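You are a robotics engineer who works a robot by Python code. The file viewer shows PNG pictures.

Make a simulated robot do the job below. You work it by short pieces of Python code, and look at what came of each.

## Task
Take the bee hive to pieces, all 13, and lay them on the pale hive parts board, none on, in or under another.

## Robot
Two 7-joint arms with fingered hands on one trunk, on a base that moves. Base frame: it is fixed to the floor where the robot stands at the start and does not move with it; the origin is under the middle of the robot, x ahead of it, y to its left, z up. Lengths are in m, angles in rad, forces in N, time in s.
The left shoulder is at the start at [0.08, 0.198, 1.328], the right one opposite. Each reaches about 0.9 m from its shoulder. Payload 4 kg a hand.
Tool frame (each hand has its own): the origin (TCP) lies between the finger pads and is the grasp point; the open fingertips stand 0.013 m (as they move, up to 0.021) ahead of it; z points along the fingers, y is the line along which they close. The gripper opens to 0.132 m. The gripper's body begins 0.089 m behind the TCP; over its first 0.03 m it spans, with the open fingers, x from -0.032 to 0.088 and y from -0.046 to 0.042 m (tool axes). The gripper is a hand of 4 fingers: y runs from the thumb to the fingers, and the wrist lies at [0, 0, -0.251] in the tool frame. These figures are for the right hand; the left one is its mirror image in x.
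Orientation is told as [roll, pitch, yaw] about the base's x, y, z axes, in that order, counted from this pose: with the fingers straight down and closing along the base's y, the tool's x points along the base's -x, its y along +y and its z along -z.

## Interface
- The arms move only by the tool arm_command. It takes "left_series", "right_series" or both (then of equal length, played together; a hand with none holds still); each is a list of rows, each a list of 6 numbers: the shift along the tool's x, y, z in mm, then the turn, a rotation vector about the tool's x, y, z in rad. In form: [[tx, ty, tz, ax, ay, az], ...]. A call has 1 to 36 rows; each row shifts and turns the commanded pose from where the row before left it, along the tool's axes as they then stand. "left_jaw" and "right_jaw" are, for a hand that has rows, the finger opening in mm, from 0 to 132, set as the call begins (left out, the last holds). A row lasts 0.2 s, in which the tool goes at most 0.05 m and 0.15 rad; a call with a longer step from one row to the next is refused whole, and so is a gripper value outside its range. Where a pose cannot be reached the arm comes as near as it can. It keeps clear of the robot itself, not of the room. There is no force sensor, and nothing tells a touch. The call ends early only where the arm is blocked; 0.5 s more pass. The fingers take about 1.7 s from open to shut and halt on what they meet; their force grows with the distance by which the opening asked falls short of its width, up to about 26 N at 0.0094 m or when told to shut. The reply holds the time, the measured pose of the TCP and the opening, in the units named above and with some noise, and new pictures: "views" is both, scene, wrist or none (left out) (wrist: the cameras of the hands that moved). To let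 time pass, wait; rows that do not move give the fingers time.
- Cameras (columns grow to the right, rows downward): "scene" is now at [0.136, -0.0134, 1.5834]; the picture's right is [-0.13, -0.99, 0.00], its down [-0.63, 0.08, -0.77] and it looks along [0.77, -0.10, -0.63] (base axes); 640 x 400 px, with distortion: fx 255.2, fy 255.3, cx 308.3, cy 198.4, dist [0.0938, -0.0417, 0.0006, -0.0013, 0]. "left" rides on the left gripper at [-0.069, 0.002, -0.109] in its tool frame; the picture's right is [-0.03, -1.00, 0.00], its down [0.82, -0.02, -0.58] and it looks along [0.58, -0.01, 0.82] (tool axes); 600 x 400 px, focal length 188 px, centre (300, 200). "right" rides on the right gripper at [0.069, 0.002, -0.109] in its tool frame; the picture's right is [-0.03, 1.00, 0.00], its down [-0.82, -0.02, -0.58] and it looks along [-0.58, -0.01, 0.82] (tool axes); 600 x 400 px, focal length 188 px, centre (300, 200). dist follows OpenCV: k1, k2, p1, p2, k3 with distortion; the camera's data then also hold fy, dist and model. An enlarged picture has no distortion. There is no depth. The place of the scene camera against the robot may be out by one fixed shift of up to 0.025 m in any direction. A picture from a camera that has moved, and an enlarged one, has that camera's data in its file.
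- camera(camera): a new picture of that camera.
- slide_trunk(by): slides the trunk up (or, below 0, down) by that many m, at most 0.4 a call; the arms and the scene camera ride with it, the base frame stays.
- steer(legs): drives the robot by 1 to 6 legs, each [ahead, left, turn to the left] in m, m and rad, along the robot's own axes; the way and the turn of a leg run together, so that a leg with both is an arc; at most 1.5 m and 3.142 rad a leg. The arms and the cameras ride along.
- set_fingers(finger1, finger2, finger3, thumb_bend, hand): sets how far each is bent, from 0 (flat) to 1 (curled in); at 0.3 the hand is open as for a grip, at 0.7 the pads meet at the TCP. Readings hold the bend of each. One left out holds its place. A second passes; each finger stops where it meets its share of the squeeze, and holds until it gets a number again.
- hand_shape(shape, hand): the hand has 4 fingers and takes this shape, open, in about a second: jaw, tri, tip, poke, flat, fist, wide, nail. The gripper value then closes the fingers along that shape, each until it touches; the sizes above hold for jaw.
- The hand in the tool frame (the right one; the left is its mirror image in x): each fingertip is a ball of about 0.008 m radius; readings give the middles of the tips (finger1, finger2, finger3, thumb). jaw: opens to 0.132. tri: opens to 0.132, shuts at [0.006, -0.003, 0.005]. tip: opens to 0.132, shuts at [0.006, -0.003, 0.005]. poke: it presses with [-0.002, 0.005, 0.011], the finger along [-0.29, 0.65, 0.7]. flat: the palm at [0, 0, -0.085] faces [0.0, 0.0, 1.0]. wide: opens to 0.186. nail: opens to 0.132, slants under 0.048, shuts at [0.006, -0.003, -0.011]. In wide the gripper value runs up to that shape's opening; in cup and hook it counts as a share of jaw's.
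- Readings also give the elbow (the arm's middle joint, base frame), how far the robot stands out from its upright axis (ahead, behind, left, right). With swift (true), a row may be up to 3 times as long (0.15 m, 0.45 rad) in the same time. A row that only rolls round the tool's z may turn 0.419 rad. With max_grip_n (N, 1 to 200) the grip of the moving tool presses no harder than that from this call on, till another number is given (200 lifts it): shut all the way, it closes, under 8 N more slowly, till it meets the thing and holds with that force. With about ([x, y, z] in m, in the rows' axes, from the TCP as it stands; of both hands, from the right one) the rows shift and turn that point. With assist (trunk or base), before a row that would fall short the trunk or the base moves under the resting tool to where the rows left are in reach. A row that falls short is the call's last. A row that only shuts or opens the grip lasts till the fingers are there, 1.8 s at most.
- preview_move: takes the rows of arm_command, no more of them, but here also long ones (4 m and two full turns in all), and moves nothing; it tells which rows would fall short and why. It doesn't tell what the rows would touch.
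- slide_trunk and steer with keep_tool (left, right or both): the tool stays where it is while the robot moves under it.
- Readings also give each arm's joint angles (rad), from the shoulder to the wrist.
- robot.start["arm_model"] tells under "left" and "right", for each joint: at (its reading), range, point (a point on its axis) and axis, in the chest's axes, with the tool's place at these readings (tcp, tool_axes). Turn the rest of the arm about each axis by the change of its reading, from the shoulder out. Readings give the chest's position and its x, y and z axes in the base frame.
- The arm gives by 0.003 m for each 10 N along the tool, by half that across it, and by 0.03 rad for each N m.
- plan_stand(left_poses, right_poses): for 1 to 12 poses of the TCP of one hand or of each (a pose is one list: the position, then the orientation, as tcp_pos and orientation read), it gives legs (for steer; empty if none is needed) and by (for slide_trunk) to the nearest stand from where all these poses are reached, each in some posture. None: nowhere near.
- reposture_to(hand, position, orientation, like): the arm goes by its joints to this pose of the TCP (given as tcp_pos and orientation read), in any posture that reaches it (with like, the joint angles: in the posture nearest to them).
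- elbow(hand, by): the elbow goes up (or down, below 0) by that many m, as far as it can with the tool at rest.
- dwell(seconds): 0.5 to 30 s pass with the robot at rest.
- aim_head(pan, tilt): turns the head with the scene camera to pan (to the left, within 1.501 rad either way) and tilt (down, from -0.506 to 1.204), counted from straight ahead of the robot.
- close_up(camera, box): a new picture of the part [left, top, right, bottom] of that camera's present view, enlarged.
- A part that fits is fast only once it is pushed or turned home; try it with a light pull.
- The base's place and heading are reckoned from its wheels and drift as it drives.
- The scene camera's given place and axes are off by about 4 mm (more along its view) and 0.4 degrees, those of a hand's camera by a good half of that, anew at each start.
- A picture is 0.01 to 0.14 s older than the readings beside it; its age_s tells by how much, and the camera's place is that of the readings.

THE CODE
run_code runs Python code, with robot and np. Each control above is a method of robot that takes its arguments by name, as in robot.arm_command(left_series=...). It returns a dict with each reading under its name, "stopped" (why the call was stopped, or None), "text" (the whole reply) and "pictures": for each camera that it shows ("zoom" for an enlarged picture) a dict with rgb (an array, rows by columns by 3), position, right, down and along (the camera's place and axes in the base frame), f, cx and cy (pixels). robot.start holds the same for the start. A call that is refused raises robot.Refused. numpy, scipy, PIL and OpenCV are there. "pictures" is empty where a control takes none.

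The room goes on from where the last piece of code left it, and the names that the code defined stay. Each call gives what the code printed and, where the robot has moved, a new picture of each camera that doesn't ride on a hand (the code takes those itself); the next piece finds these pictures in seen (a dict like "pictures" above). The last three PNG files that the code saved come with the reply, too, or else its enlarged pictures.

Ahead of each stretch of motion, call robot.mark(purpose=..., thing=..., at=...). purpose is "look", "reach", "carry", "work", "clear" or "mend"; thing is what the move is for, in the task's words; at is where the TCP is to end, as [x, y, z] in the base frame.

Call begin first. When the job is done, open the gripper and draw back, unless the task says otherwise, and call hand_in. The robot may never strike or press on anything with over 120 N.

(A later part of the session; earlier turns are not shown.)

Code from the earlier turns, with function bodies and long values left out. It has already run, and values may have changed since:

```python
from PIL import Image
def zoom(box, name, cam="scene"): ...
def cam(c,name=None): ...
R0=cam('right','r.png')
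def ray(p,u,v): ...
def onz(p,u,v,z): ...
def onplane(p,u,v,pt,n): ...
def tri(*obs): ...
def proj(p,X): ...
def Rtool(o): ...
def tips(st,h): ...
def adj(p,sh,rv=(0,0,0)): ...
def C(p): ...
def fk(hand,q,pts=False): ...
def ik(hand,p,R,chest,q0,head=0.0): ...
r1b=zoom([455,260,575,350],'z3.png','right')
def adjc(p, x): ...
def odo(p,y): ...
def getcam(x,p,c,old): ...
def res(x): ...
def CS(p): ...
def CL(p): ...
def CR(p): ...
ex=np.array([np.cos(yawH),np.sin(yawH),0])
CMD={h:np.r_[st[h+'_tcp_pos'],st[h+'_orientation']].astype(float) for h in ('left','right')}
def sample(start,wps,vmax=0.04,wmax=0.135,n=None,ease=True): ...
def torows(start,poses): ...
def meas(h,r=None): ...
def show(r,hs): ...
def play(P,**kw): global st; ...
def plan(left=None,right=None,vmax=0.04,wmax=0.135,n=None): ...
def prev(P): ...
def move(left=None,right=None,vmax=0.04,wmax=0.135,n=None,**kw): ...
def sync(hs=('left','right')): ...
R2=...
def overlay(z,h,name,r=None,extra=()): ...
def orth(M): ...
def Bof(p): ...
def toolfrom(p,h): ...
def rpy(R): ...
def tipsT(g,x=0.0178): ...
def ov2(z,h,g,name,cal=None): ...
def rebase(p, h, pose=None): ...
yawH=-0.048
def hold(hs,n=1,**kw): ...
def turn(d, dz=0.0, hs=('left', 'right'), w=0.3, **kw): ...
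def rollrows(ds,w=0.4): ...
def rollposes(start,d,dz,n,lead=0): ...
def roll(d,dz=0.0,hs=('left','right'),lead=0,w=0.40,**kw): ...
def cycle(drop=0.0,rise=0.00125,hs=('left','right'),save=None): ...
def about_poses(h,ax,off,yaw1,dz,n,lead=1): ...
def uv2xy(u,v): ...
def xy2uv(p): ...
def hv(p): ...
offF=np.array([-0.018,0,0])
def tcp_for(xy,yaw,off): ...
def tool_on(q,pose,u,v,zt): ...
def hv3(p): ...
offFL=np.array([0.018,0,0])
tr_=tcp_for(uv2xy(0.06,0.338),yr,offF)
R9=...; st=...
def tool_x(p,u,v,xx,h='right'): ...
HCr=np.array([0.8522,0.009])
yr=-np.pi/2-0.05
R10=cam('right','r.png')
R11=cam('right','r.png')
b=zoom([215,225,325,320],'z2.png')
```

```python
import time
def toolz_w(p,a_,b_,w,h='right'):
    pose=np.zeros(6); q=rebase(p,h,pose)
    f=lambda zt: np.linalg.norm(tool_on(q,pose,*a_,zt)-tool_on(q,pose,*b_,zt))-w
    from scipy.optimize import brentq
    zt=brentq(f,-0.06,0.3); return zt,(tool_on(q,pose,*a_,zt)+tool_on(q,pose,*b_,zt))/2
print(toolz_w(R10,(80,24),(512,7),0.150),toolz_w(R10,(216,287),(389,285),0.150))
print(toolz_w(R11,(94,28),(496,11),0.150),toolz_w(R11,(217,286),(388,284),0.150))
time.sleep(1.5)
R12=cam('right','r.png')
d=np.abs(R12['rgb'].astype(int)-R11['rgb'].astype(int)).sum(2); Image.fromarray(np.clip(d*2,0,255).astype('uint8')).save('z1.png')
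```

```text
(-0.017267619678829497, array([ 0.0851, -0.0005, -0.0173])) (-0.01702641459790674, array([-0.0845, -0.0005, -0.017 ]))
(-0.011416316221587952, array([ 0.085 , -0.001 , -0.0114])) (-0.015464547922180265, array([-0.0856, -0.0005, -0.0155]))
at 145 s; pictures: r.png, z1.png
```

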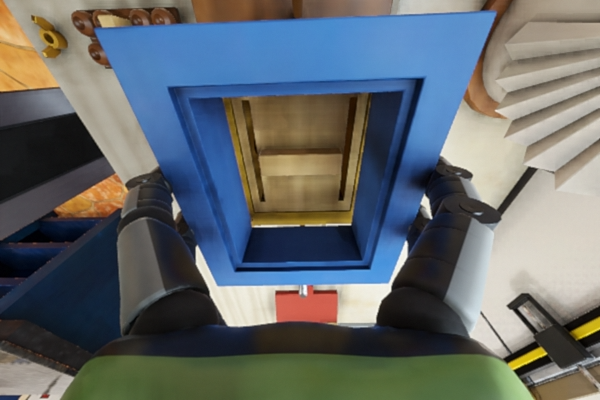

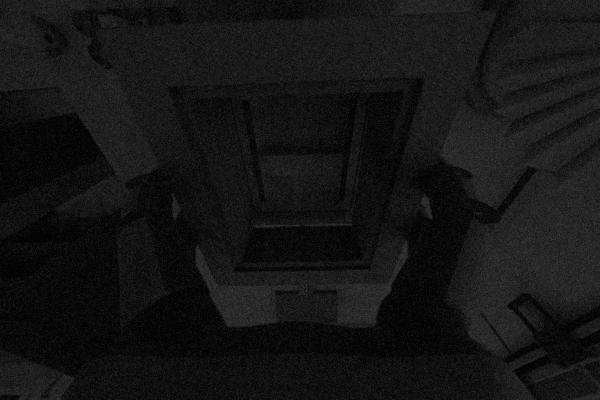

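```python
pb=uv2xy(0.098,0.675); c1=CMD['right'].copy()
robot.mark(purpose="carry",thing="blue box of the bee hive",at=[float(pb[0]),float(pb[1]),0.947])
PR=list(sample(c1,[[c1[0]-0.004,c1[1],1.11,0,0,yr],[0.835,-0.02,1.132,0,0,yr],[0.77,-0.20,1.11,0,0,yr],[0.68,-0.43,1.035,0,0,yr],[pb[0]+0.002,pb[1]+0.004,0.985,0,0,yr],[*pb,0.962,0,0,yr]],vmax=0.032))+[np.r_[pb,z,0,0,yr] for z in (0.955,0.951)]
P={'right':PR}; r=prev(P)
if 'fall short' not in r['text']:
    r=play(P); print(st['right_fingertips'])
    R13=cam('right','r.png'); s10=zoom([222,240,312,320],'z2.png')
```

```text
every row is in reach
right fingertips at the last pose, as now bent (base frame): [[0.716, -0.493, 0.954], [0.715, -0.529, 0.954], [0.55, -0.521, 0.954], [0.553, -0.484, 0.954]]
t 151.1 stopped None
right pose [ 0.633  -0.5065  0.9538 -0.001  -0.001  -1.618 ] err [-0.0015  0.0017  0.0028 -0.001  -0.001   0.0028] gap 0.1514 bend [0.24, 0.25, 0.24, 0.12] q [0.667, -0.265, 1.197, 0.777, 2.419, 2.112, 1.799]
[[0.0172, 0.0813, -0.0008], [-0.0185, 0.0796, 0.0004], [-0.0185, -0.0809, 0.0004], [0.019, -0.0817, 0.0]]
at 151 s; pictures: scene, r.png, z2.png
```

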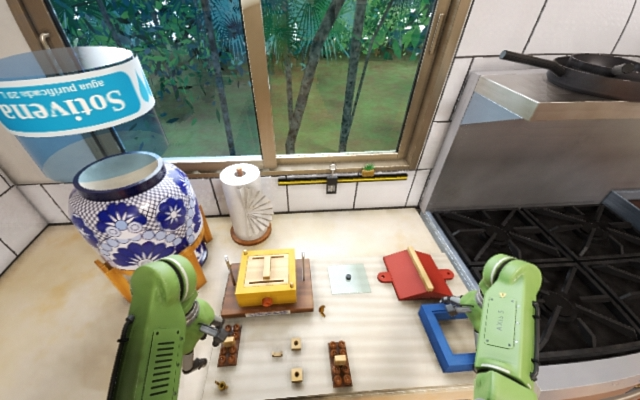

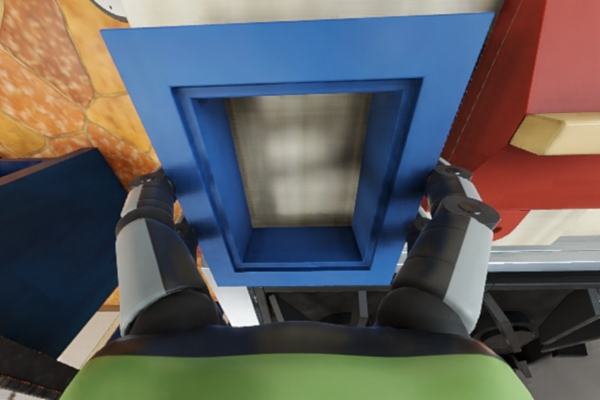

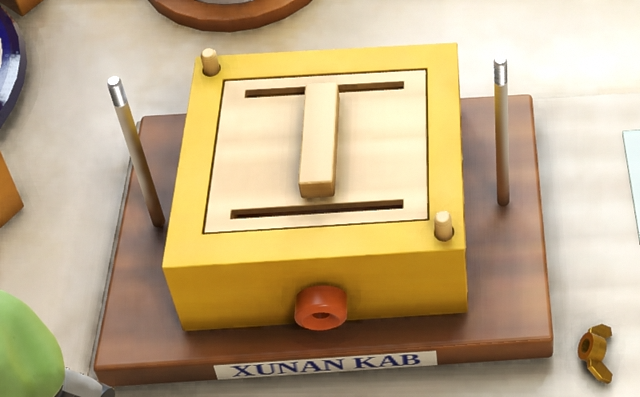

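```python
print(toolz_w(R13,(100,30),(494,13),0.150),toolz_w(R13,(218,286),(389,285),0.150))
r=play({'right':[CMD['right']+np.array([0,0,dz,0,0,0]) for dz in (-0.004,-0.007)]})
R14=cam('right','r.png')
s10a=zoom([232,242,272,267],'z1.png'); s10b=zoom([272,272,312,297],'z2.png')
q=CS(s10)
for zz in (1.008,1.010):
    print(zz,[(n,hv(onz(q,*uv,zz))) for n,uv in dict(FL=(196,56),FR=(458,43),NR=(467,250),NL=(163,267),dFL=(224,82),dFR=(427,70),dNR=(428,219),dNL=(204,233),h1=(211,70),h2=(443,235)).items()])
```

```text
(-0.009890788860282947, array([ 0.0847, -0.0003, -0.0099])) (-0.0157073793094913, array([-0.086 ,  0.0006, -0.0157]))
t 151.9 stopped None
right pose [ 0.634  -0.5065  0.9468 -0.002   0.005  -1.615 ] err [-0.0005  0.0017  0.0028 -0.002   0.005   0.0058] gap 0.1514 bend [0.24, 0.25, 0.24, 0.12] q [0.668, -0.248, 1.171, 0.77, 2.431, 2.093, 1.808]
1.008 [('FL', array([0.0756, 0.0849])), ('FR', array([ 0.0742, -0.0853])), ('NR', array([-0.0757, -0.086 ])), ('NL', array([-0.0741,  0.0845])), ('dFL', array([0.0532, 0.0645])), ('dFR', array([ 0.0535, -0.0647])), ('dNR', array([-0.0544, -0.0641])), ('dNL', array([-0.0543,  0.0641])), ('h1', array([0.0634, 0.0738])), ('h2', array([-0.0653, -0.0726]))]
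1.01 [('FL', array([0.0739, 0.0844])), ('FR', array([ 0.0725, -0.0853])), ('NR', array([-0.0769, -0.086 ])), ('NL', array([-0.0753,  0.084 ])), ('dFL', array([0.0516, 0.064 ])), ('dFR', array([ 0.0519, -0.0648])), ('dNR', array([-0.0556, -0.0642])), ('dNL', array([-0.0555,  0.0637])), ('h1', array([0.0618, 0.0734])), ('h2', array([-0.0665, -0.0726]))]
at 152 s; pictures: scene, r.png, z1.png, z2.png
```

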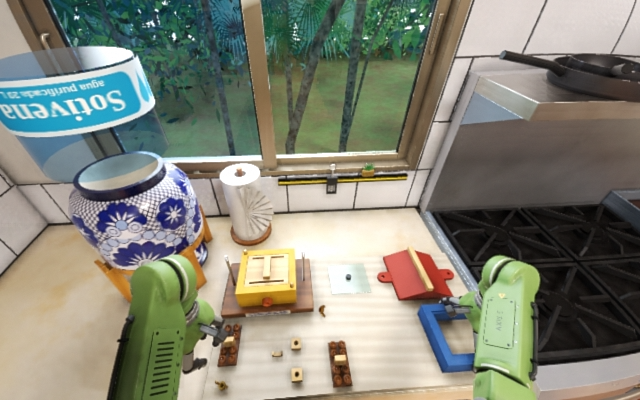

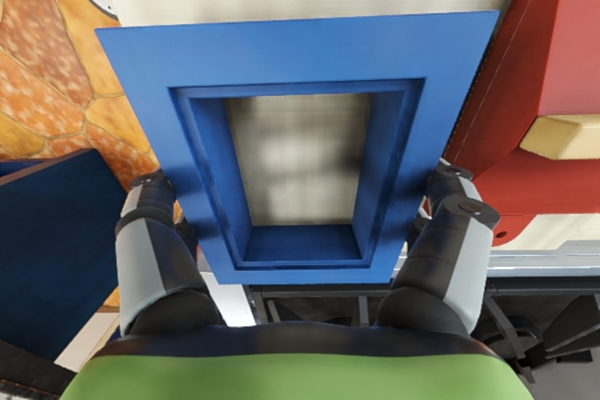

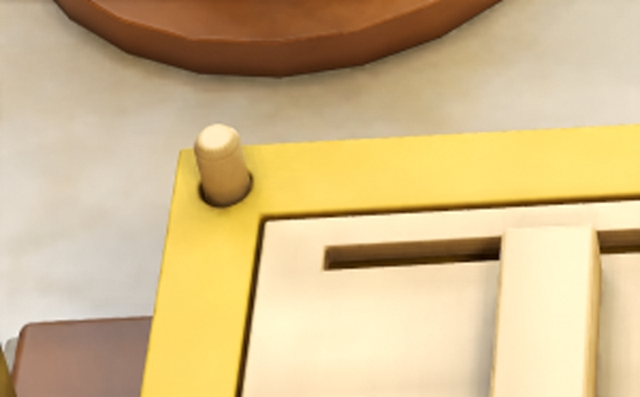

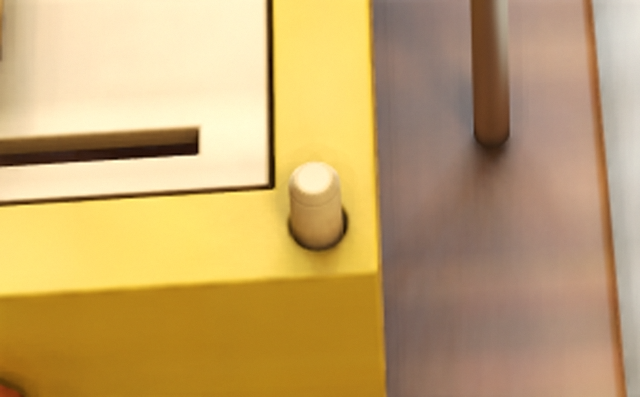

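```python
q=CS(s10); print('bar',[hv(onz(q,*uv,1.0245)) for uv in ((305,84),(338,83),(300,183),(334,182))])
yl=np.pi+yawH; HCl=np.array([0.852,0.012])
robot.mark(purpose="reach",thing="divider of the bee hive",at=[0.852,0.012,1.06])
P=plan(left=[[0.73,0.08,1.075,0,0,3.7],[0.81,0.025,1.08,0,0,3.25],[*HCl,1.06,0,0,yl]]); r=prev(P)
if 'fall short' not in r['text']:
    r=play(P,left_jaw=38)
    L15=cam('left','l.png'); l15=zoom([200,80,400,250],'z1.png','left')
```

```text
bar [array([0.0349, 0.0102]), array([ 0.0342, -0.0102]), array([-0.0362,  0.0088]), array([-0.0369, -0.0108])]
every row is in reach
left fingertips at the last pose, as now bent (base frame): [[0.832, -0.007, 1.057], [0.868, -0.009, 1.058], [0.87, 0.033, 1.058], [0.834, 0.033, 1.058]]
t 154.9 stopped None
left pose [0.8509 0.0122 1.0625 0.002  0.001  3.094 ] err [-0.0011  0.0002  0.0025  0.002   0.001   0.0004] gap 0.0374 bend [0.58, 0.59, 0.59, 0.59] q [-0.241, 0.534, 0.855, 0.377, 2.368, 2.199, 0.99]
at 155 s; pictures: scene, l.png, z1.png
```

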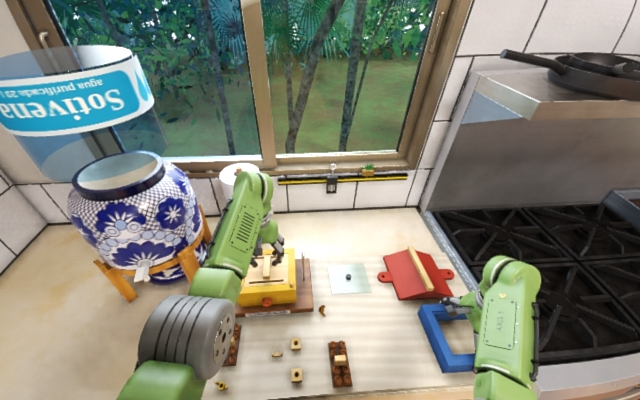

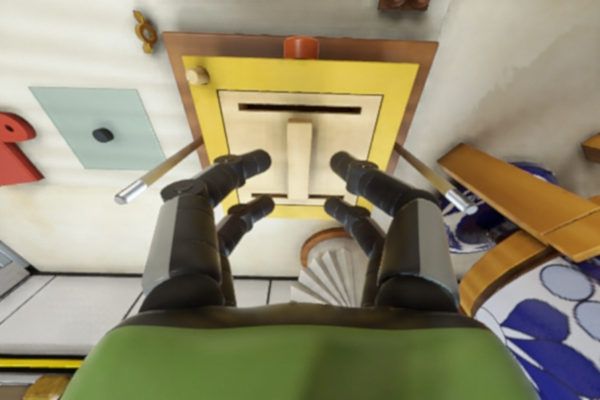

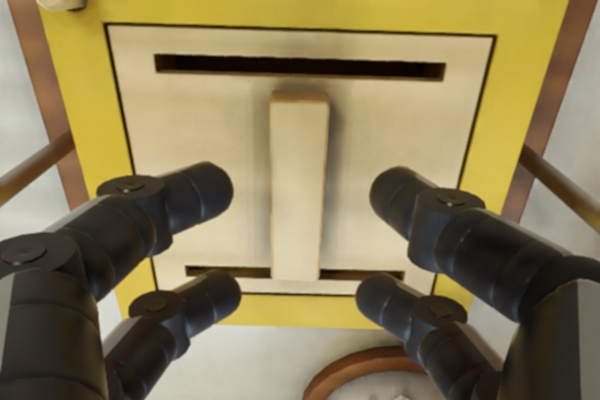

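```python
q=rebase(l15,'left'); q2=rebase(L15,'left')
for zz in (1.004,1.006,1.008):
    A_,B_=onz(q,105,23,zz),onz(q,497,35,zz); print(zz,'recess',np.linalg.norm(A_-B_),(A_+B_)/2,'box',np.linalg.norm(onz(q2,182,56,zz)-onz(q2,419,63.5,zz)))
for zz in (1.018,1.020,1.022):
    c=np.array([onz(q,*uv,zz) for uv in ((270,102),(330,102),(272,279),(319,280))]); print(zz,c.mean(0),np.linalg.norm(c[0]-c[1]),np.linalg.norm(c[0]-c[2]))
print('bar foot',onz(q,300,90,1.006))
```

```text
1.004 recess 0.12936214475421523 [0.798  0.0142 1.004 ] box 0.16929588443034269
1.006 recess 0.12781666993156218 [0.7978 0.0142 1.006 ] box 0.16727332576402656
1.008 recess 0.12627119510890916 [0.7977 0.0141 1.008 ] box 0.1652507670977105
1.018 [0.8533 0.0111 1.018 ] 0.019777564952609638 0.07106388106046042
1.02 [0.8523 0.0111 1.02  ] 0.01951972166368135 0.07013740983609375
1.022 [0.8514 0.0112 1.022 ] 0.01926187837475306 0.06921093861172695
bar foot [0.8164 0.0129 1.006 ]
at 155 s; pictures: none, as the robot has not moved
```

```python
HCl=np.array([0.8525,0.0113])
robot.mark(purpose="reach",thing="divider of the bee hive",at=[0.8525,0.0113,1.022])
r=move(left=[[*HCl,1.0203,0,0,yl]],vmax=0.015,left_jaw=32)
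if abs(meas('left')[2]-CMD['left'][2]-0.0025)<0.0025:
    robot.mark(purpose="carry",thing="divider of the bee hive",at=[0.72,-0.04,1.06])
    c0=CMD['left'].copy()
    r=play({'left':[c0]*3+[c0+np.array([0,0,dz,0,0,0]) for dz in (0.003,0.009,0.018,0.03,0.04)]},left_jaw=0,max_grip_n=24); print(st['left_fingertips'])
    a=zoom([200,80,400,250],'z1.png','left'); b=zoom([222,240,312,320],'z2.png')
```

```text
t 156.7 stopped None
left pose [0.8524 0.0124 1.0236 0.002  0.001  3.094 ] err [-0.0001  0.0011  0.0033  0.002   0.001   0.0004] gap 0.0317 bend [0.61, 0.6, 0.6, 0.6] q [-0.243, 0.538, 0.742, 0.417, 2.431, 2.093, 1.054]
t 159.6 stopped None
left pose [0.8517 0.0116 1.0629 0.002  0.001  3.095 ] err [-0.0008  0.0003  0.0026  0.002   0.001   0.0014] gap 0.0159 bend [0.67, 0.67, 0.66, 0.65] q [-0.243, 0.539, 0.838, 0.394, 2.361, 2.208, 0.986]
[[-0.0178, 0.014, 0.0052], [0.0179, 0.0144, 0.0043], [0.0172, -0.0146, 0.0052], [-0.0177, -0.0149, 0.0046]]
at 160 s; pictures: scene, z1.png, z2.png
```

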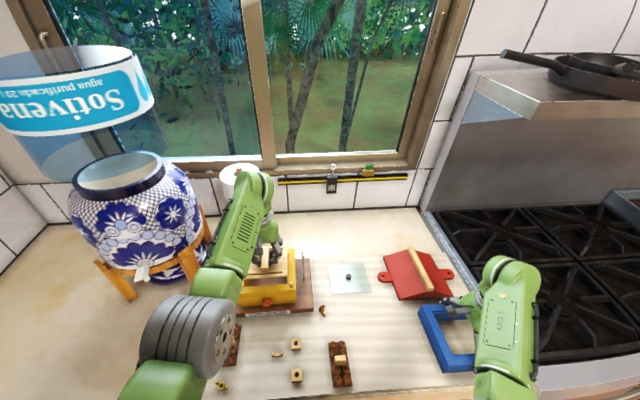

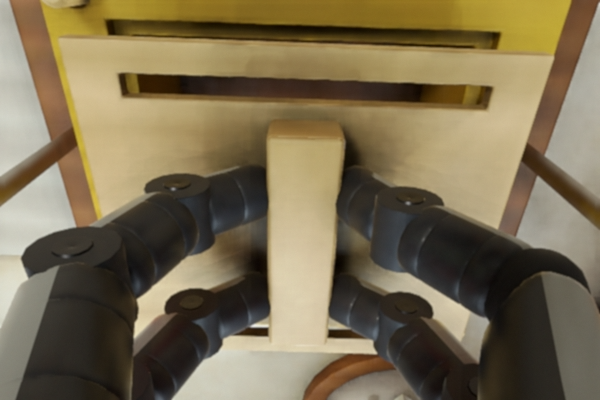

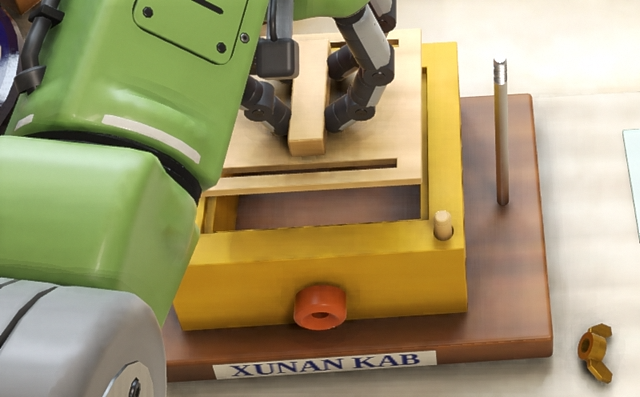

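```python
offN=np.array([0.018,0,0])  # right hand: the pair near its camera
robot.mark(purpose="clear",thing="blue box of the bee hive",at=[0.634,-0.50,1.01])
c1=CMD['right'].copy()
r=play({'right':[c1]*2+[c1+[0,0,dz,0,0,0] for dz in (0.012,0.035,0.058)]},right_jaw=176,max_grip_n=200)
tabR2=tr_+(Rtool([0,0,-np.pi/2+yawH])@offF)[:2]; t=tcp_for(tabR2,yr,offN)
robot.mark(purpose="reach",thing="right honey tray of the bee hive",at=[float(t[0]),float(t[1]),0.99])
P=plan(right=[[0.625,-0.40,1.025,0,0,yr],[t[0]+0.002,-0.25,1.02,0,0,yr],[*t,0.99,0,0,yr]],left=[[0.79,0.03,1.066,0,0,yl],[0.67,0.085,1.04,0,0,yl]],vmax=0.036); r=prev(P)
if 'fall short' not in r['text']:
    r=play(P,right_jaw=28); print(st['right_fingertips'],st['right_shape'])
    r16=zoom([215,95,385,235],'z1.png','right'); s11=zoom([222,240,312,320],'z2.png')
```

```text
t 161.9 stopped None
right pose [ 0.6342 -0.5071  1.0046  0.003   0.001  -1.618 ] err [-0.0003  0.0011  0.0026  0.003   0.001   0.0028] gap 0.177 bend [0.09, 0.09, 0.08, 0.0] q [0.667, -0.3, 1.342, 0.777, 2.311, 2.286, 1.689]
every row is in reach
left fingertips at the last pose, as now bent (base frame): [[0.651, 0.072, 1.038], [0.687, 0.071, 1.039], [0.688, 0.1, 1.038], [0.652, 0.101, 1.038]]
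right fingertips at the last pose, as now bent (base frame): [[0.708, -0.173, 1.001], [0.706, -0.209, 1.001], [0.513, -0.2, 1.001], [0.516, -0.163, 1.002]]
t 164.2 stopped stopped in row 7 (right hand): the arm was blocked (arm near the robot's body); the commanded pose is now the measured one
left pose [0.7572 0.0429 1.0675 0.003  0.005  3.094 ] err [ 0.0872 -0.0421  0.0275  0.003   0.005   0.0004] gap 0.0159 bend [0.67, 0.67, 0.66, 0.65] q [-0.227, -0.052, 1.445, 0.503, 2.224, 2.416, 0.829]
right pose [ 0.6215 -0.3438  1.0277 -0.001  -0.006  -1.619 ] err [ 0.0097 -0.156   0.0377 -0.001  -0.006   0.0018] gap 0.0723 bend [0.52, 0.52, 0.52, 0.44] q [0.293, -0.681, 1.443, 1.216, 2.066, 2.606, 1.827]
time_s: 164.2
left_tcp_pos: [0.7572, 0.0429, 1.0675]
left_orientation: [0.003, 0.005, 3.094]
left_finger_gap: 0.0159
left_shape: jaw
left_bend: [0.67, 0.67, 0.66, 0.65]
left_fingertips: [[-0.0178, 0.014, 0.0052], [0.0179, 0.0144, 0.0043], [0.0172, -0.0146, 0.0052], [-0.0177, -0.0149, 0.0046]]
left_joint angles: [-0.227, -0.052, 1.445, 0.503, 2.224, 2.416, 0.829]
left_elbow: [0.4586, 0.1142, 1.2584]
right_tcp_pos: [0.6215, -0.3438, 1.0277]
right_orientation: [-0.001, -0.006, -1.619]
right_finger_gap: 0.0723
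right_shape: wide
right_bend: [0.52, 0.52, 0.52, 0.44]
right_fingertips: [[0.0187, 0.0367, 0.0042], [-0.0179, 0.0372, 0.0045], [-0.0181, -0.0376, 0.0048], [0.019, -0.0477, 0.0052]]
right_joint angles: [0.293, -0.681, 1.443, 1.216, 2.066, 2.606, 1.827]
right_elbow: [0.3368, -0.2577, 1.1889]
left joints allow a turn about the tool's z of: [3.84, -2.443]
right joints allow a turn about the tool's z of: [1.396, -0.175]
trunk travel left (down, up): [-0.829, 0.011]
robot x, y, heading: [0.2217, -0.0488, -0.001]
stands out: [0.596, 0.275, 0.277, 0.347]
chest position: [0.2251, -0.051, 1.4195]
chest axes: [[1.0, 0.0005, -0.0032], [-0.0005, 1.0, 0.0013], [0.0032, -0.0013, 1.0]]
head pan, tilt: [-0.126, 0.686]
stopped in row 7 (right hand): the arm was blocked (arm near the robot's body); the commanded pose is now the measured one
[[0.0187, 0.0367, 0.0042], [-0.0179, 0.0372, 0.0045], [-0.0181, -0.0376, 0.0048], [0.019, -0.0477, 0.0052]] wide
at 165 s; pictures: scene, z1.png, z2.png
```

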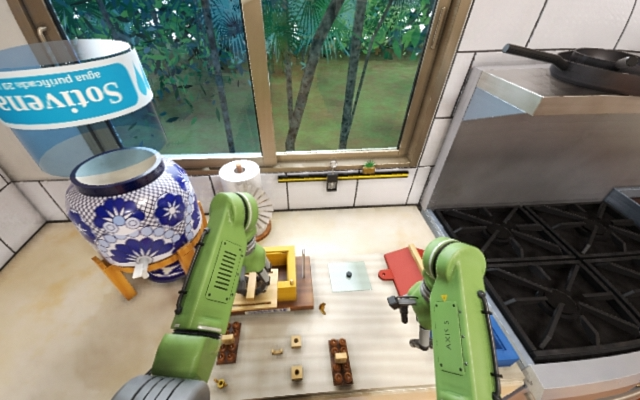

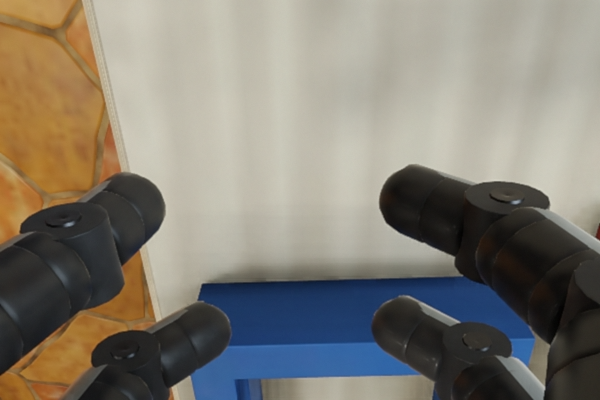

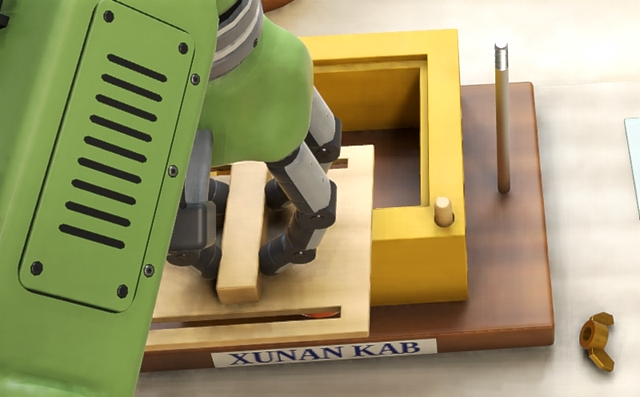

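```python
st=robot.hand_shape(shape='jaw',hand='right')
CMD['right'][5]=yr; CMD['left'][5]=yl; sync(); print(CMD)
for h in CMD: print(h,toolfrom(cam(h),h)[0])
P=plan(right=[[0.625,-0.27,1.0,0,0,yr],[t[0]+0.002,-0.215,0.99,0,0,yr],[*t,0.985,0,0,yr]],left=[[0.70,0.075,1.055,0,0,yl],[0.665,0.09,1.035,0,0,yl]],vmax=0.03); r=prev(P)
if 'fall short' not in r['text']:
    r=play(P,right_jaw=28); print(st['right_fingertips'],st['right_shape'])
    r16=zoom([215,95,385,235],'z1.png','right'); s11=zoom([222,240,312,320],'z2.png')
```

```text
{'left': array([0.7574, 0.0439, 1.067 , 0.003 , 0.008 , 3.095 ]), 'right': array([ 0.6199, -0.3439,  1.0287, -0.001 , -0.006 , -1.619 ])}
left [0.7547 0.0448 1.0688]
right [ 0.6196 -0.3431  1.0295]
every row is in reach
left fingertips at the last pose, as now bent (base frame): [[0.645, 0.076, 1.033], [0.681, 0.075, 1.034], [0.683, 0.103, 1.033], [0.647, 0.105, 1.033]]
right fingertips at the last pose, as now bent (base frame): [[0.687, -0.174, 0.981], [0.684, -0.21, 0.98], [0.537, -0.202, 0.981], [0.54, -0.165, 0.98]]
t 168.5 stopped None
left pose [0.6649 0.0888 1.0373 0.005  0.     3.094 ] err [-0.0001 -0.0012  0.0023  0.005   0.      0.0004] gap 0.0159 bend [0.67, 0.67, 0.66, 0.65] q [-0.162, -0.604, 1.651, 0.881, 2.164, 2.498, 0.705]
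right pose [ 0.6122 -0.1881  0.987   0.005  -0.003  -1.62  ] err [ 0.0004 -0.0003  0.002   0.005  -0.003   0.0008] gap 0.0276 bend [0.62, 0.62, 0.62, 0.62] q [-0.188, -0.709, 1.311, 1.337, 2.147, 2.506, 2.388]
[[0.0184, 0.0213, 0.0049], [-0.0179, 0.0223, 0.0055], [-0.0177, -0.0215, 0.0053], [0.0194, -0.0215, 0.0048]] jaw
at 168 s; pictures: scene, z1.png, z2.png
```

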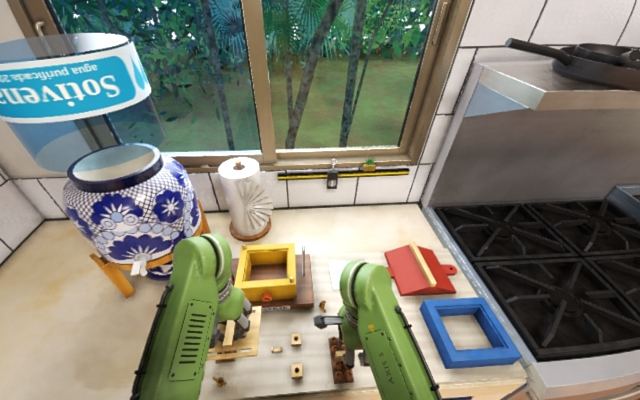

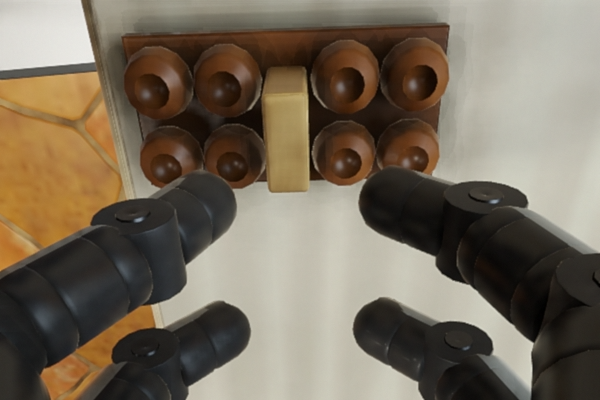

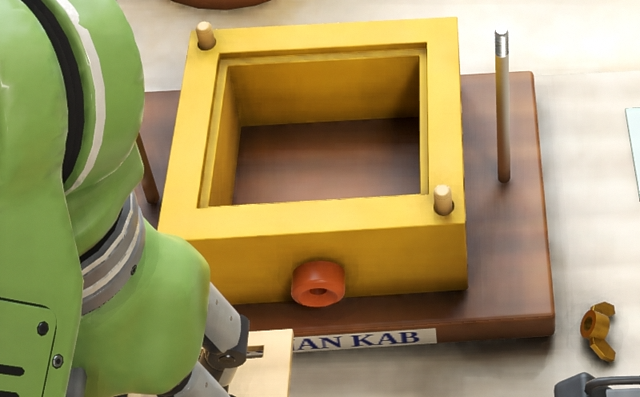

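```python
q=rebase(r16,'right')
for zz in (0.943,0.945,0.947):
    c=np.array([onz(q,*uv,zz) for uv in ((263,97),(308,96),(269,192),(309,192))]); print(zz,c.mean(0),np.linalg.norm(c[0]-c[1]),np.linalg.norm(c[0]-c[2]))
print('plate',[np.linalg.norm(onz(q,122,37,z)-onz(q,450,27,z)) for z in (0.913,0.915,0.917)],np.arctan2(*(onz(q,450,27,0.915)-onz(q,122,37,0.915))[1::-1]))
tabR2=np.array([onz(q,*uv,0.9455) for uv in ((263,97),(308,96),(269,192),(309,192))]).mean(0)[:2]; t=tcp_for(tabR2,yr,offN)
robot.mark(purpose="reach",thing="right honey tray of the bee hive",at=[float(t[0]),float(t[1]),0.948])
r=move(right=[[*t,0.968,0,0,yr],[*t,0.9465,0,0,yr]],vmax=0.015,right_jaw=23)
a=zoom([235,110,365,220],'z1.png','right')
if abs(meas('right')[2]-CMD['right'][2]-0.002)<0.003:
    c1=CMD['right'].copy()
    robot.mark(purpose="carry",thing="right honey tray of the bee hive",at=[0.742,-0.215,0.948])
    r=play({'right':[c1]*3+[c1+[0,0,dz,0,0,0] for dz in (0.003,0.01)]},right_jaw=0,max_grip_n=20); print(st['right_fingertips'])
    b=zoom([215,95,385,235],'z2.png','right')
```

```text
0.943 [ 0.6097 -0.1693  0.943 ] 0.012090083021659793 0.02734861554726629
0.945 [ 0.6098 -0.1686  0.945 ] 0.011928259641107376 0.026982559713459524
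0.947 [ 0.6099 -0.1679  0.947 ] 0.011766436260554845 0.026616503879652725
plate [np.float64(0.09922477787239634), np.float64(0.098118736040998), np.float64(0.09701269420959965)] -0.04930754194295168
t 169.7 stopped None
right pose [ 0.6101 -0.1867  0.9489  0.005  -0.003  -1.62  ] err [ 0.0012 -0.0003  0.0024  0.005  -0.003   0.0008] gap 0.0234 bend [0.63, 0.63, 0.63, 0.63] q [-0.194, -0.663, 1.161, 1.365, 2.258, 2.356, 2.505]
t 171.2 stopped None
right pose [ 0.6085 -0.1868  0.9584  0.005  -0.003  -1.62  ] err [-0.0004 -0.0004  0.0019  0.005  -0.003   0.0008] gap 0.0042 bend [0.68, 0.72, 0.71, 0.68] q [-0.194, -0.677, 1.19, 1.367, 2.234, 2.389, 2.48]
[[0.0186, 0.0121, 0.0054], [-0.0182, 0.0045, 0.0039], [-0.0177, -0.006, 0.0035], [0.0189, -0.0096, 0.0047]]
at 171 s; pictures: scene, z1.png, z2.png
```

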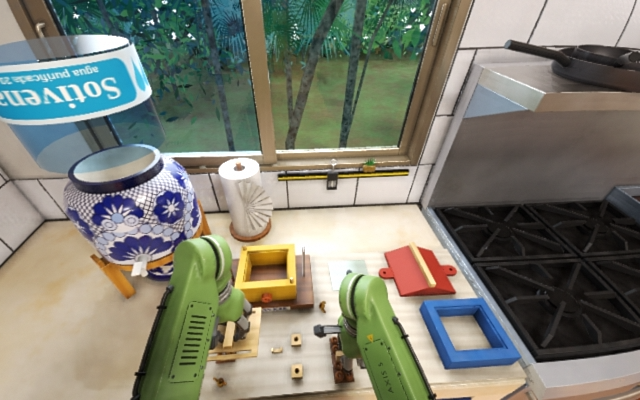

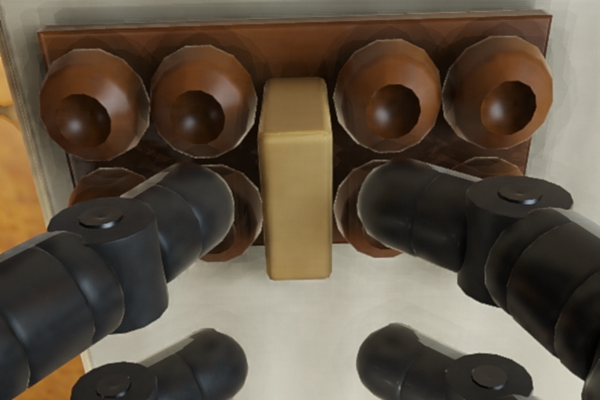

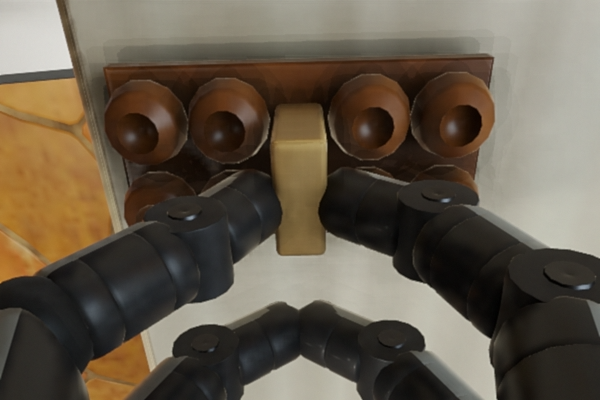

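```python
t=tcp_for(uv2xy(0.187,0.362),yr,offN); c1=CMD['right'].copy()
PR=list(sample(c1,[[0.67,t[1]+0.006,0.965,0,0,yr],[t[0]-0.004,t[1],0.96,0,0,yr],[*t,0.951,0,0,yr]],vmax=0.03))+[np.r_[t,0.9455,0,0,yr]]
r=play({'right':PR}); b=zoom([170,60,430,235],'z2.png','right')
if not r['stopped']:
    pd=uv2xy(0.069,0.317)
    robot.mark(purpose="carry",thing="divider of the bee hive",at=[float(pd[0]),float(pd[1]),0.935])
    c1=CMD['right'].copy(); c0=CMD['left'].copy()
    PR=[c1]*2+list(sample(c1,[c1+[0,0,0.035,0,0,0],[0.77,-0.30,1.03,0,0,-1.0],[0.79,-0.34,1.05,0,0,-0.5]],n=11))
    PL=[c0]*3+list(sample(c0,[[0.64,-0.03,1.01,0,0,yl],[pd[0]+0.001,pd[1]+0.012,0.975,0,0,yl],[*pd,0.947,0,0,yl]],n=12))
    P={'left':PL,'right':PR+[PR[-1]]*2}; r=prev(P)
```

```text
t 173.1 stopped None
right pose [ 0.7383 -0.2178  0.9517  0.007   0.003  -1.621 ] err [ 0.0008  0.      0.0062  0.007   0.003  -0.0002] gap 0.0042 bend [0.68, 0.72, 0.71, 0.68] q [-0.063, -0.12, 0.981, 0.953, 2.323, 2.267, 2.435]
every row is in reach
left fingertips at the last pose, as now bent (base frame): [[0.603, -0.163, 0.945], [0.639, -0.165, 0.946], [0.641, -0.136, 0.945], [0.605, -0.134, 0.945]]
right fingertips at the last pose, as now bent (base frame): [[0.779, -0.322, 1.047], [0.807, -0.346, 1.048], [0.803, -0.353, 1.048], [0.768, -0.34, 1.047]]
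at 173 s; pictures: scene, z2.png
```

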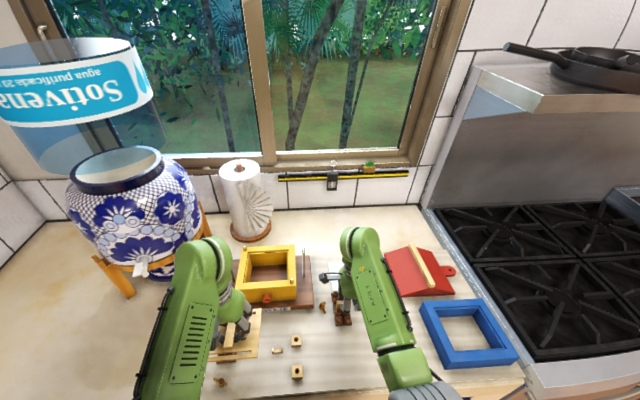

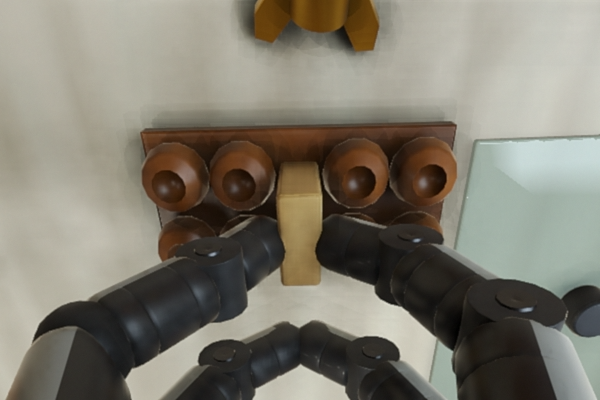

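```python
PR=[c1+[0,0,0.003,0,0,0]]*3+list(sample(c1+[0,0,0.003,0,0,0],[c1+[0,0,0.035,0,0,0],[0.77,-0.30,1.03,0,0,-1.0],[0.79,-0.34,1.05,0,0,-0.5]],n=12))
P={'left':PL,'right':PR}
r=play(P,right_jaw=24)
L17=cam('left','l.png'); c=zoom([270,270,400,400],'z2.png')
```

```text
t 177.3 stopped None
left pose [ 0.6223 -0.1501  0.9499  0.003   0.      3.094 ] err [-0.0004 -0.0009  0.0029  0.003   0.      0.0004] gap 0.0164 bend [0.67, 0.67, 0.66, 0.65] q [-0.75, -0.119, 0.965, 0.948, 2.34, 2.243, 1.471]
right pose [ 0.7901 -0.3408  1.052  -0.003  -0.002  -0.501 ] err [ 0.0001 -0.0008  0.002  -0.003  -0.002  -0.001 ] gap 0.0234 bend [0.63, 0.63, 0.63, 0.63] q [0.187, 0.115, 1.243, 0.494, 2.262, 2.351, 1.009]
at 177 s; pictures: scene, l.png, z2.png
```

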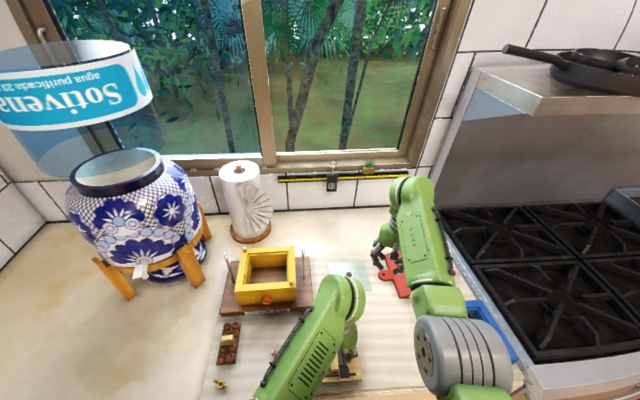

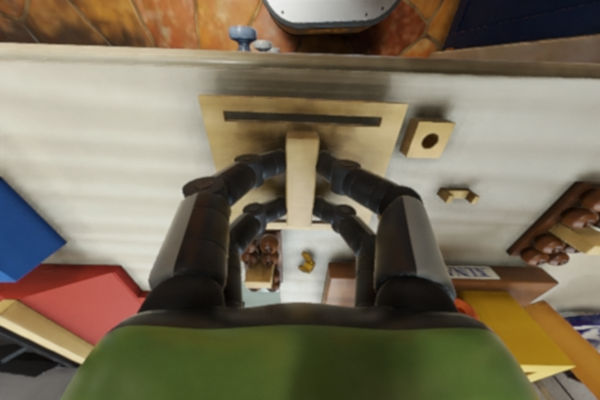

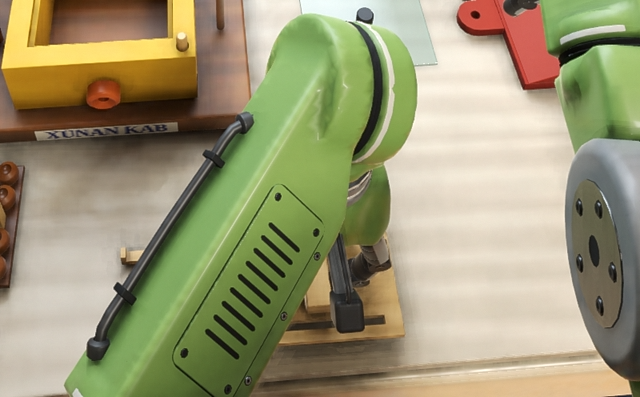

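```python
r=play({'left':[np.r_[CMD['left'][:2],z,0,0,yl] for z in (0.94,0.935,0.932)]})
L18=cam('left','l.png')
d1=zoom([232,240,272,265],'z1.png'); d2=zoom([258,272,306,308],'z2.png')
for z in (d1,d2): print({k:v for k,v in z.items() if k!='rgb'})
```

```text
t 178.2 stopped None
left pose [ 0.621  -0.1494  0.9346  0.002  -0.001   3.096 ] err [-0.0017 -0.0002  0.0026  0.002  -0.001   0.0024] gap 0.0164 bend [0.67, 0.67, 0.66, 0.65] q [-0.752, -0.11, 0.925, 0.93, 2.386, 2.168, 1.518]
{'position': array([ 0.36  , -0.0635,  1.6804]), 'right': array([-0.1251, -0.9921, -0.0007]), 'down': array([-0.6304,  0.0801, -0.7722]), 'along': array([ 0.7661, -0.0961, -0.6354]), 'f': 3802.6, 'cx': 1150.0, 'cy': -599.8, 'age_s': 0.044}
{'position': array([ 0.36  , -0.0635,  1.6804]), 'right': array([-0.1251, -0.9921, -0.0007]), 'down': array([-0.6304,  0.0801, -0.7722]), 'along': array([ 0.7661, -0.0961, -0.6354]), 'f': 2889.2, 'cx': 614.1, 'cy': -823.9, 'age_s': 0.044}
at 178 s; pictures: scene, l.png, z1.png, z2.png
```

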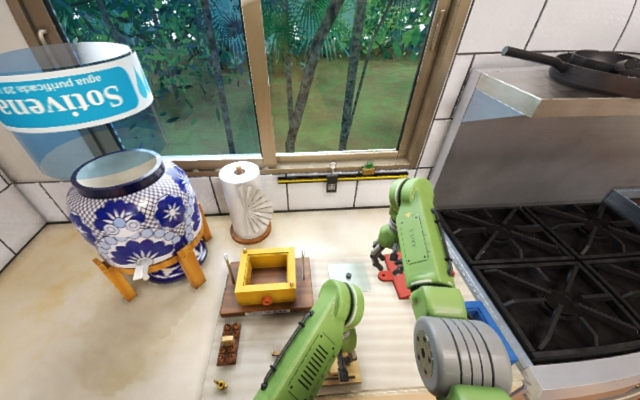

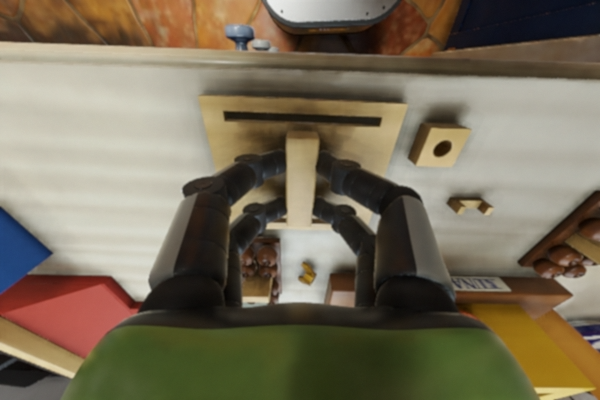

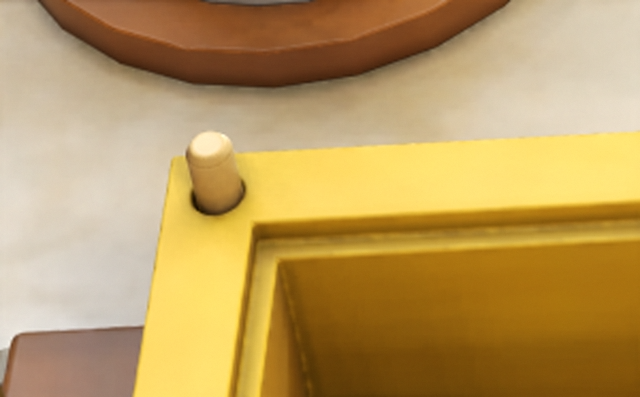

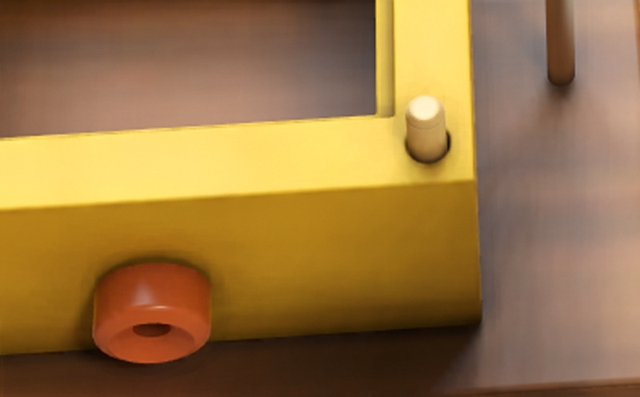

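```python
ZY=1.0075
for n,z,hc,tc,w in (('far left',d1,(218,194),(208,143),(186,232)),('near right',d2,(428,143),(424,107),(405,445))):
    q=CS(z); H_=onz(q,*hc,ZY); T_=onplane(q,*tc,H_,ex); print(n,H_,T_,np.linalg.norm(onplane(q,w[0],tc[1]+10,H_,ex)-onplane(q,w[1],tc[1]+10,H_,ex)))
q=CS(d2); fr=onz(q,474,180,ZY); print('corner',fr,hv(fr))
topb=onplane(q,153,262,fr,ex); print('spout top at wall',topb, hv(topb))
rad=np.linalg.norm(onplane(q,93,320,fr-ex*0.015,ex)-onplane(q,211,316,fr-ex*0.015,ex))/2; print('radius',rad)
zc_=topb[2]-rad; fc=onz(q,151,333,zc_); print('face centre',fc,hv(fc))
print(tri((CS(d2),151,333),(CR(r1b),197,203)))
```

```text
far left [0.9197 0.0834 1.0075] [0.9196 0.0829 1.0246] 0.009720486462962714
near right [ 0.7854 -0.0572  1.0075] [ 0.7854 -0.0569  1.0238] 0.010111615614261004
corner [ 0.7735 -0.068   1.0075] [-0.0745 -0.0845]
spout top at wall [0.7779 0.0155 0.9784] [-0.0742 -0.0009]
radius 0.014823256738235504
face centre [0.7668 0.0175 0.9635] [-0.0853  0.0006]
(array([0.7656, 0.0176, 0.965 ]), [0.0004, 0.0004])
at 178 s; pictures: none, as the robot has not moved
```

```python
y0=yawH
dL=np.array([0.9205,0.082]); dR=np.array([0.7855,-0.058])
tL=tcp_for(dL,yl,offFL); tR=tcp_for(dR,y0,offF)
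robot.mark(purpose="reach",thing="dowels of the bee hive",at=[float(tL[0]),float(tL[1]),1.055])
c0=CMD['left'].copy(); c1=CMD['right'].copy()
PL=[c0]*2+list(sample(c0,[c0+[0.002,0.004,0.045,0,0,0],[0.71,-0.02,1.055,0,0,yl],[0.83,0.045,1.095,0,0,yl],[0.89,0.078,1.092,0,0,yl],[*tL,1.052,0,0,yl]],n=15))
PR=[c1]*8+list(sample(c1,[[0.772,-0.18,1.065,0,0,-0.2],[0.768,-0.08,1.062,0,0,y0],[*tR,1.052,0,0,y0]],n=9))
P={'left':PL,'right':PR}; r=prev(P)
if 'fall short' not in r['text']:
    r=play(P,left_jaw=30,right_jaw=30)
    l19=zoom([245,125,355,225],'z1.png','left'); r19=zoom([245,125,355,225],'z2.png','right'); c=zoom([270,290,400,400],'z3.png')
```

```text
every row is in reach
left fingertips at the last pose, as now bent (base frame): [[0.883, 0.069, 1.05], [0.919, 0.068, 1.051], [0.921, 0.097, 1.051], [0.885, 0.098, 1.05]]
right fingertips at the last pose, as now bent (base frame): [[0.75, -0.037, 1.048], [0.786, -0.038, 1.048], [0.784, -0.078, 1.049], [0.747, -0.076, 1.047]]
t 183.6 stopped None
left pose [0.9026 0.0834 1.0546 0.005  0.     3.094 ] err [0.0001 0.0005 0.0026 0.005  0.     0.0004] gap 0.0303 bend [0.6, 0.61, 0.61, 0.6] q [-0.108, 0.82, 0.468, 0.424, 2.421, 2.115, 0.906]
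right pose [ 0.7666 -0.0561  1.053  -0.006  -0.003  -0.053 ] err [-0.0009  0.001   0.001  -0.006  -0.003  -0.005 ] gap 0.0288 bend [0.61, 0.61, 0.61, 0.62] q [-0.391, 0.143, 1.166, 0.555, 2.25, 2.365, 1.127]
at 184 s; pictures: scene, z1.png, z2.png, z3.png
```

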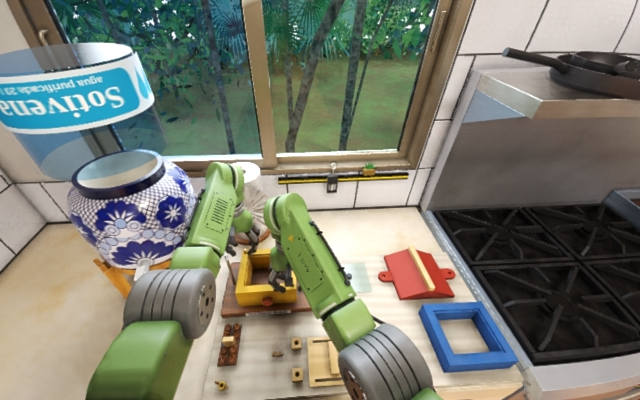

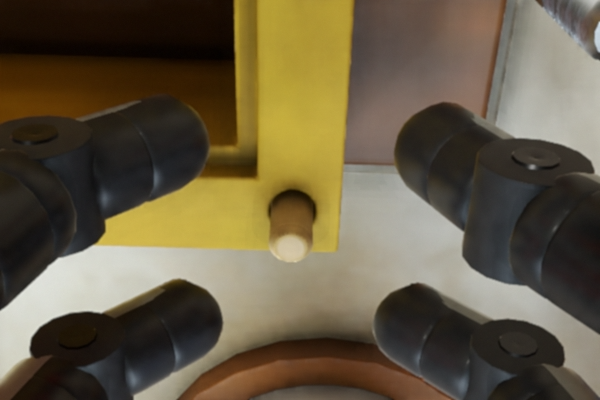

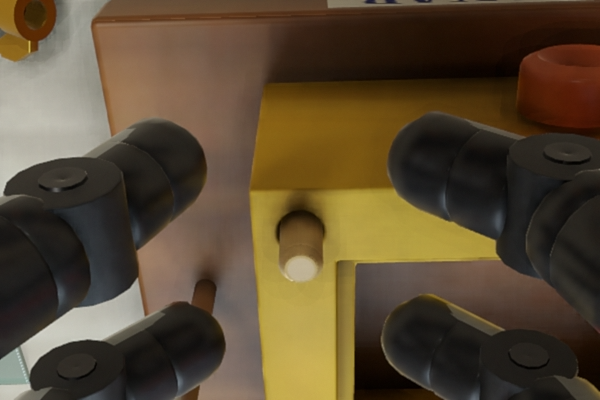

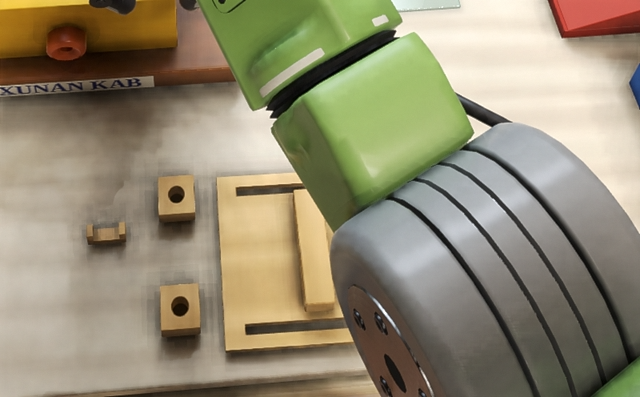

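```python
ql=rebase(l19,'left'); qr=rebase(r19,'right')
for zz in (1.003,1.005,1.007):
    print(zz,'L hole',onz(ql,292,210,zz),'top',onz(ql,290,248,zz+0.017),'wall',np.linalg.norm(onz(ql,257,177,zz)-onz(ql,343,178,zz)))
    print(zz,'R hole',onz(qr,301,232,zz),'top',onz(qr,301,268,zz+0.017),'wall',np.linalg.norm(onz(qr,337,261,zz)-onz(qr,255,261,zz)))
LL=cam('left','l.png'); RR=cam('right','r.png')
```

```text
1.003 L hole [0.9193 0.0807 1.003 ] top [0.9197 0.0803 1.02  ] wall 0.020143673766362422
1.003 R hole [ 0.7873 -0.0584  1.003 ] top [ 0.7867 -0.0583  1.02  ] wall 0.020118736866041775
1.005 L hole [0.9182 0.0807 1.005 ] top [0.9185 0.0804 1.022 ] wall 0.019892517723808262
1.005 R hole [ 0.7862 -0.0583  1.005 ] top [ 0.7854 -0.0582  1.022 ] wall 0.01986150216031879
1.007 L hole [0.9172 0.0808 1.007 ] top [0.9172 0.0804 1.024 ] wall 0.019641361681254108
1.007 R hole [ 0.785  -0.0582  1.007 ] top [ 0.7841 -0.0582  1.024 ] wall 0.0196042674545958
at 184 s; pictures: l.png, r.png
```

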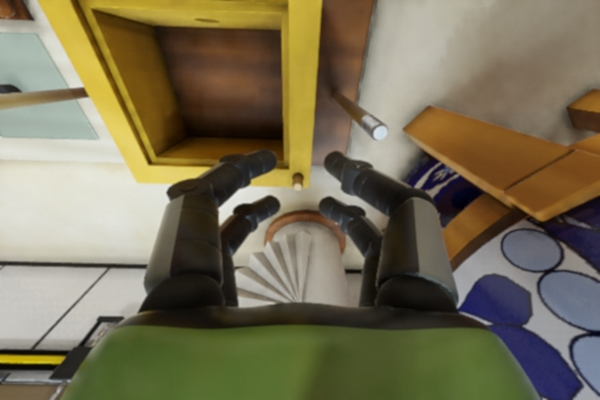

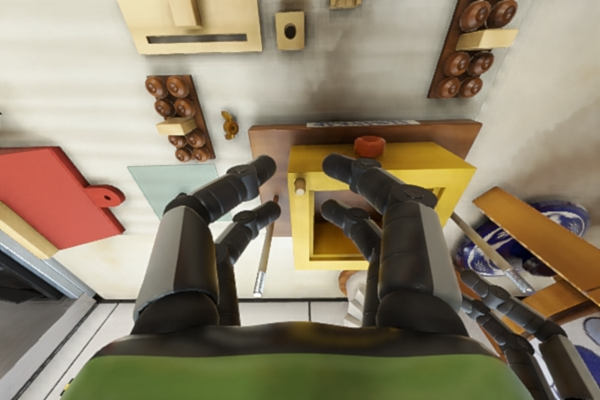

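```python
dL=np.array([0.919,0.0805]); dR=np.array([0.7862,-0.0583])
tL=tcp_for(dL,yl,offFL); tR=tcp_for(dR,y0,offF)
robot.mark(purpose="reach",thing="dowels of the bee hive",at=[float(tL[0]),float(tL[1]),1.023])
r=move(left=[[*tL,1.0212,0,0,yl]],right=[[*tR,1.0215,0,0,y0]],vmax=0.013,left_jaw=22,right_jaw=22)
r=hold(['left','right'],3,left_jaw=0,right_jaw=0,max_grip_n=16); print(st['left_fingertips'],st['right_fingertips'])
l20=zoom([255,160,345,230],'z1.png','left'); r20=zoom([255,160,345,230],'z2.png','right')
```

```text
t 185.4 stopped None
left pose [0.901  0.0811 1.0243 0.005  0.     3.094 ] err [-0.     -0.0003  0.0031  0.005   0.      0.0004] gap 0.0208 bend [0.64, 0.64, 0.64, 0.64] q [-0.113, 0.815, 0.407, 0.422, 2.477, 2.012, 0.969]
right pose [ 0.7687 -0.0574  1.0237 -0.006  -0.003  -0.053 ] err [ 0.0005  0.      0.0022 -0.006  -0.003  -0.005 ] gap 0.0224 bend [0.64, 0.63, 0.64, 0.63] q [-0.389, 0.143, 1.068, 0.599, 2.311, 2.272, 1.189]
t 187.1 stopped None
left pose [0.9011 0.0814 1.024  0.005  0.     3.094 ] err [0.0001 0.     0.0028 0.005  0.     0.0004] gap 0.0009 bend [0.71, 0.69, 0.69, 0.72] q [-0.113, 0.815, 0.407, 0.422, 2.477, 2.012, 0.969]
right pose [ 0.7689 -0.0574  1.0236 -0.006  -0.005  -0.053 ] err [ 0.0007  0.      0.0021 -0.006  -0.005  -0.005 ] gap 0.0013 bend [0.72, 0.7, 0.69, 0.71] q [-0.389, 0.143, 1.068, 0.6, 2.311, 2.272, 1.189]
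[[-0.0177, 0.0044, 0.004], [0.0174, 0.0102, 0.0054], [0.0181, -0.009, 0.0051], [-0.0181, -0.0042, 0.0039]] [[0.0186, 0.0042, 0.0045], [-0.0177, 0.0086, 0.0053], [-0.0178, -0.0092, 0.0049], [0.0186, -0.0055, 0.0038]]
at 187 s; pictures: scene, z1.png, z2.png
```

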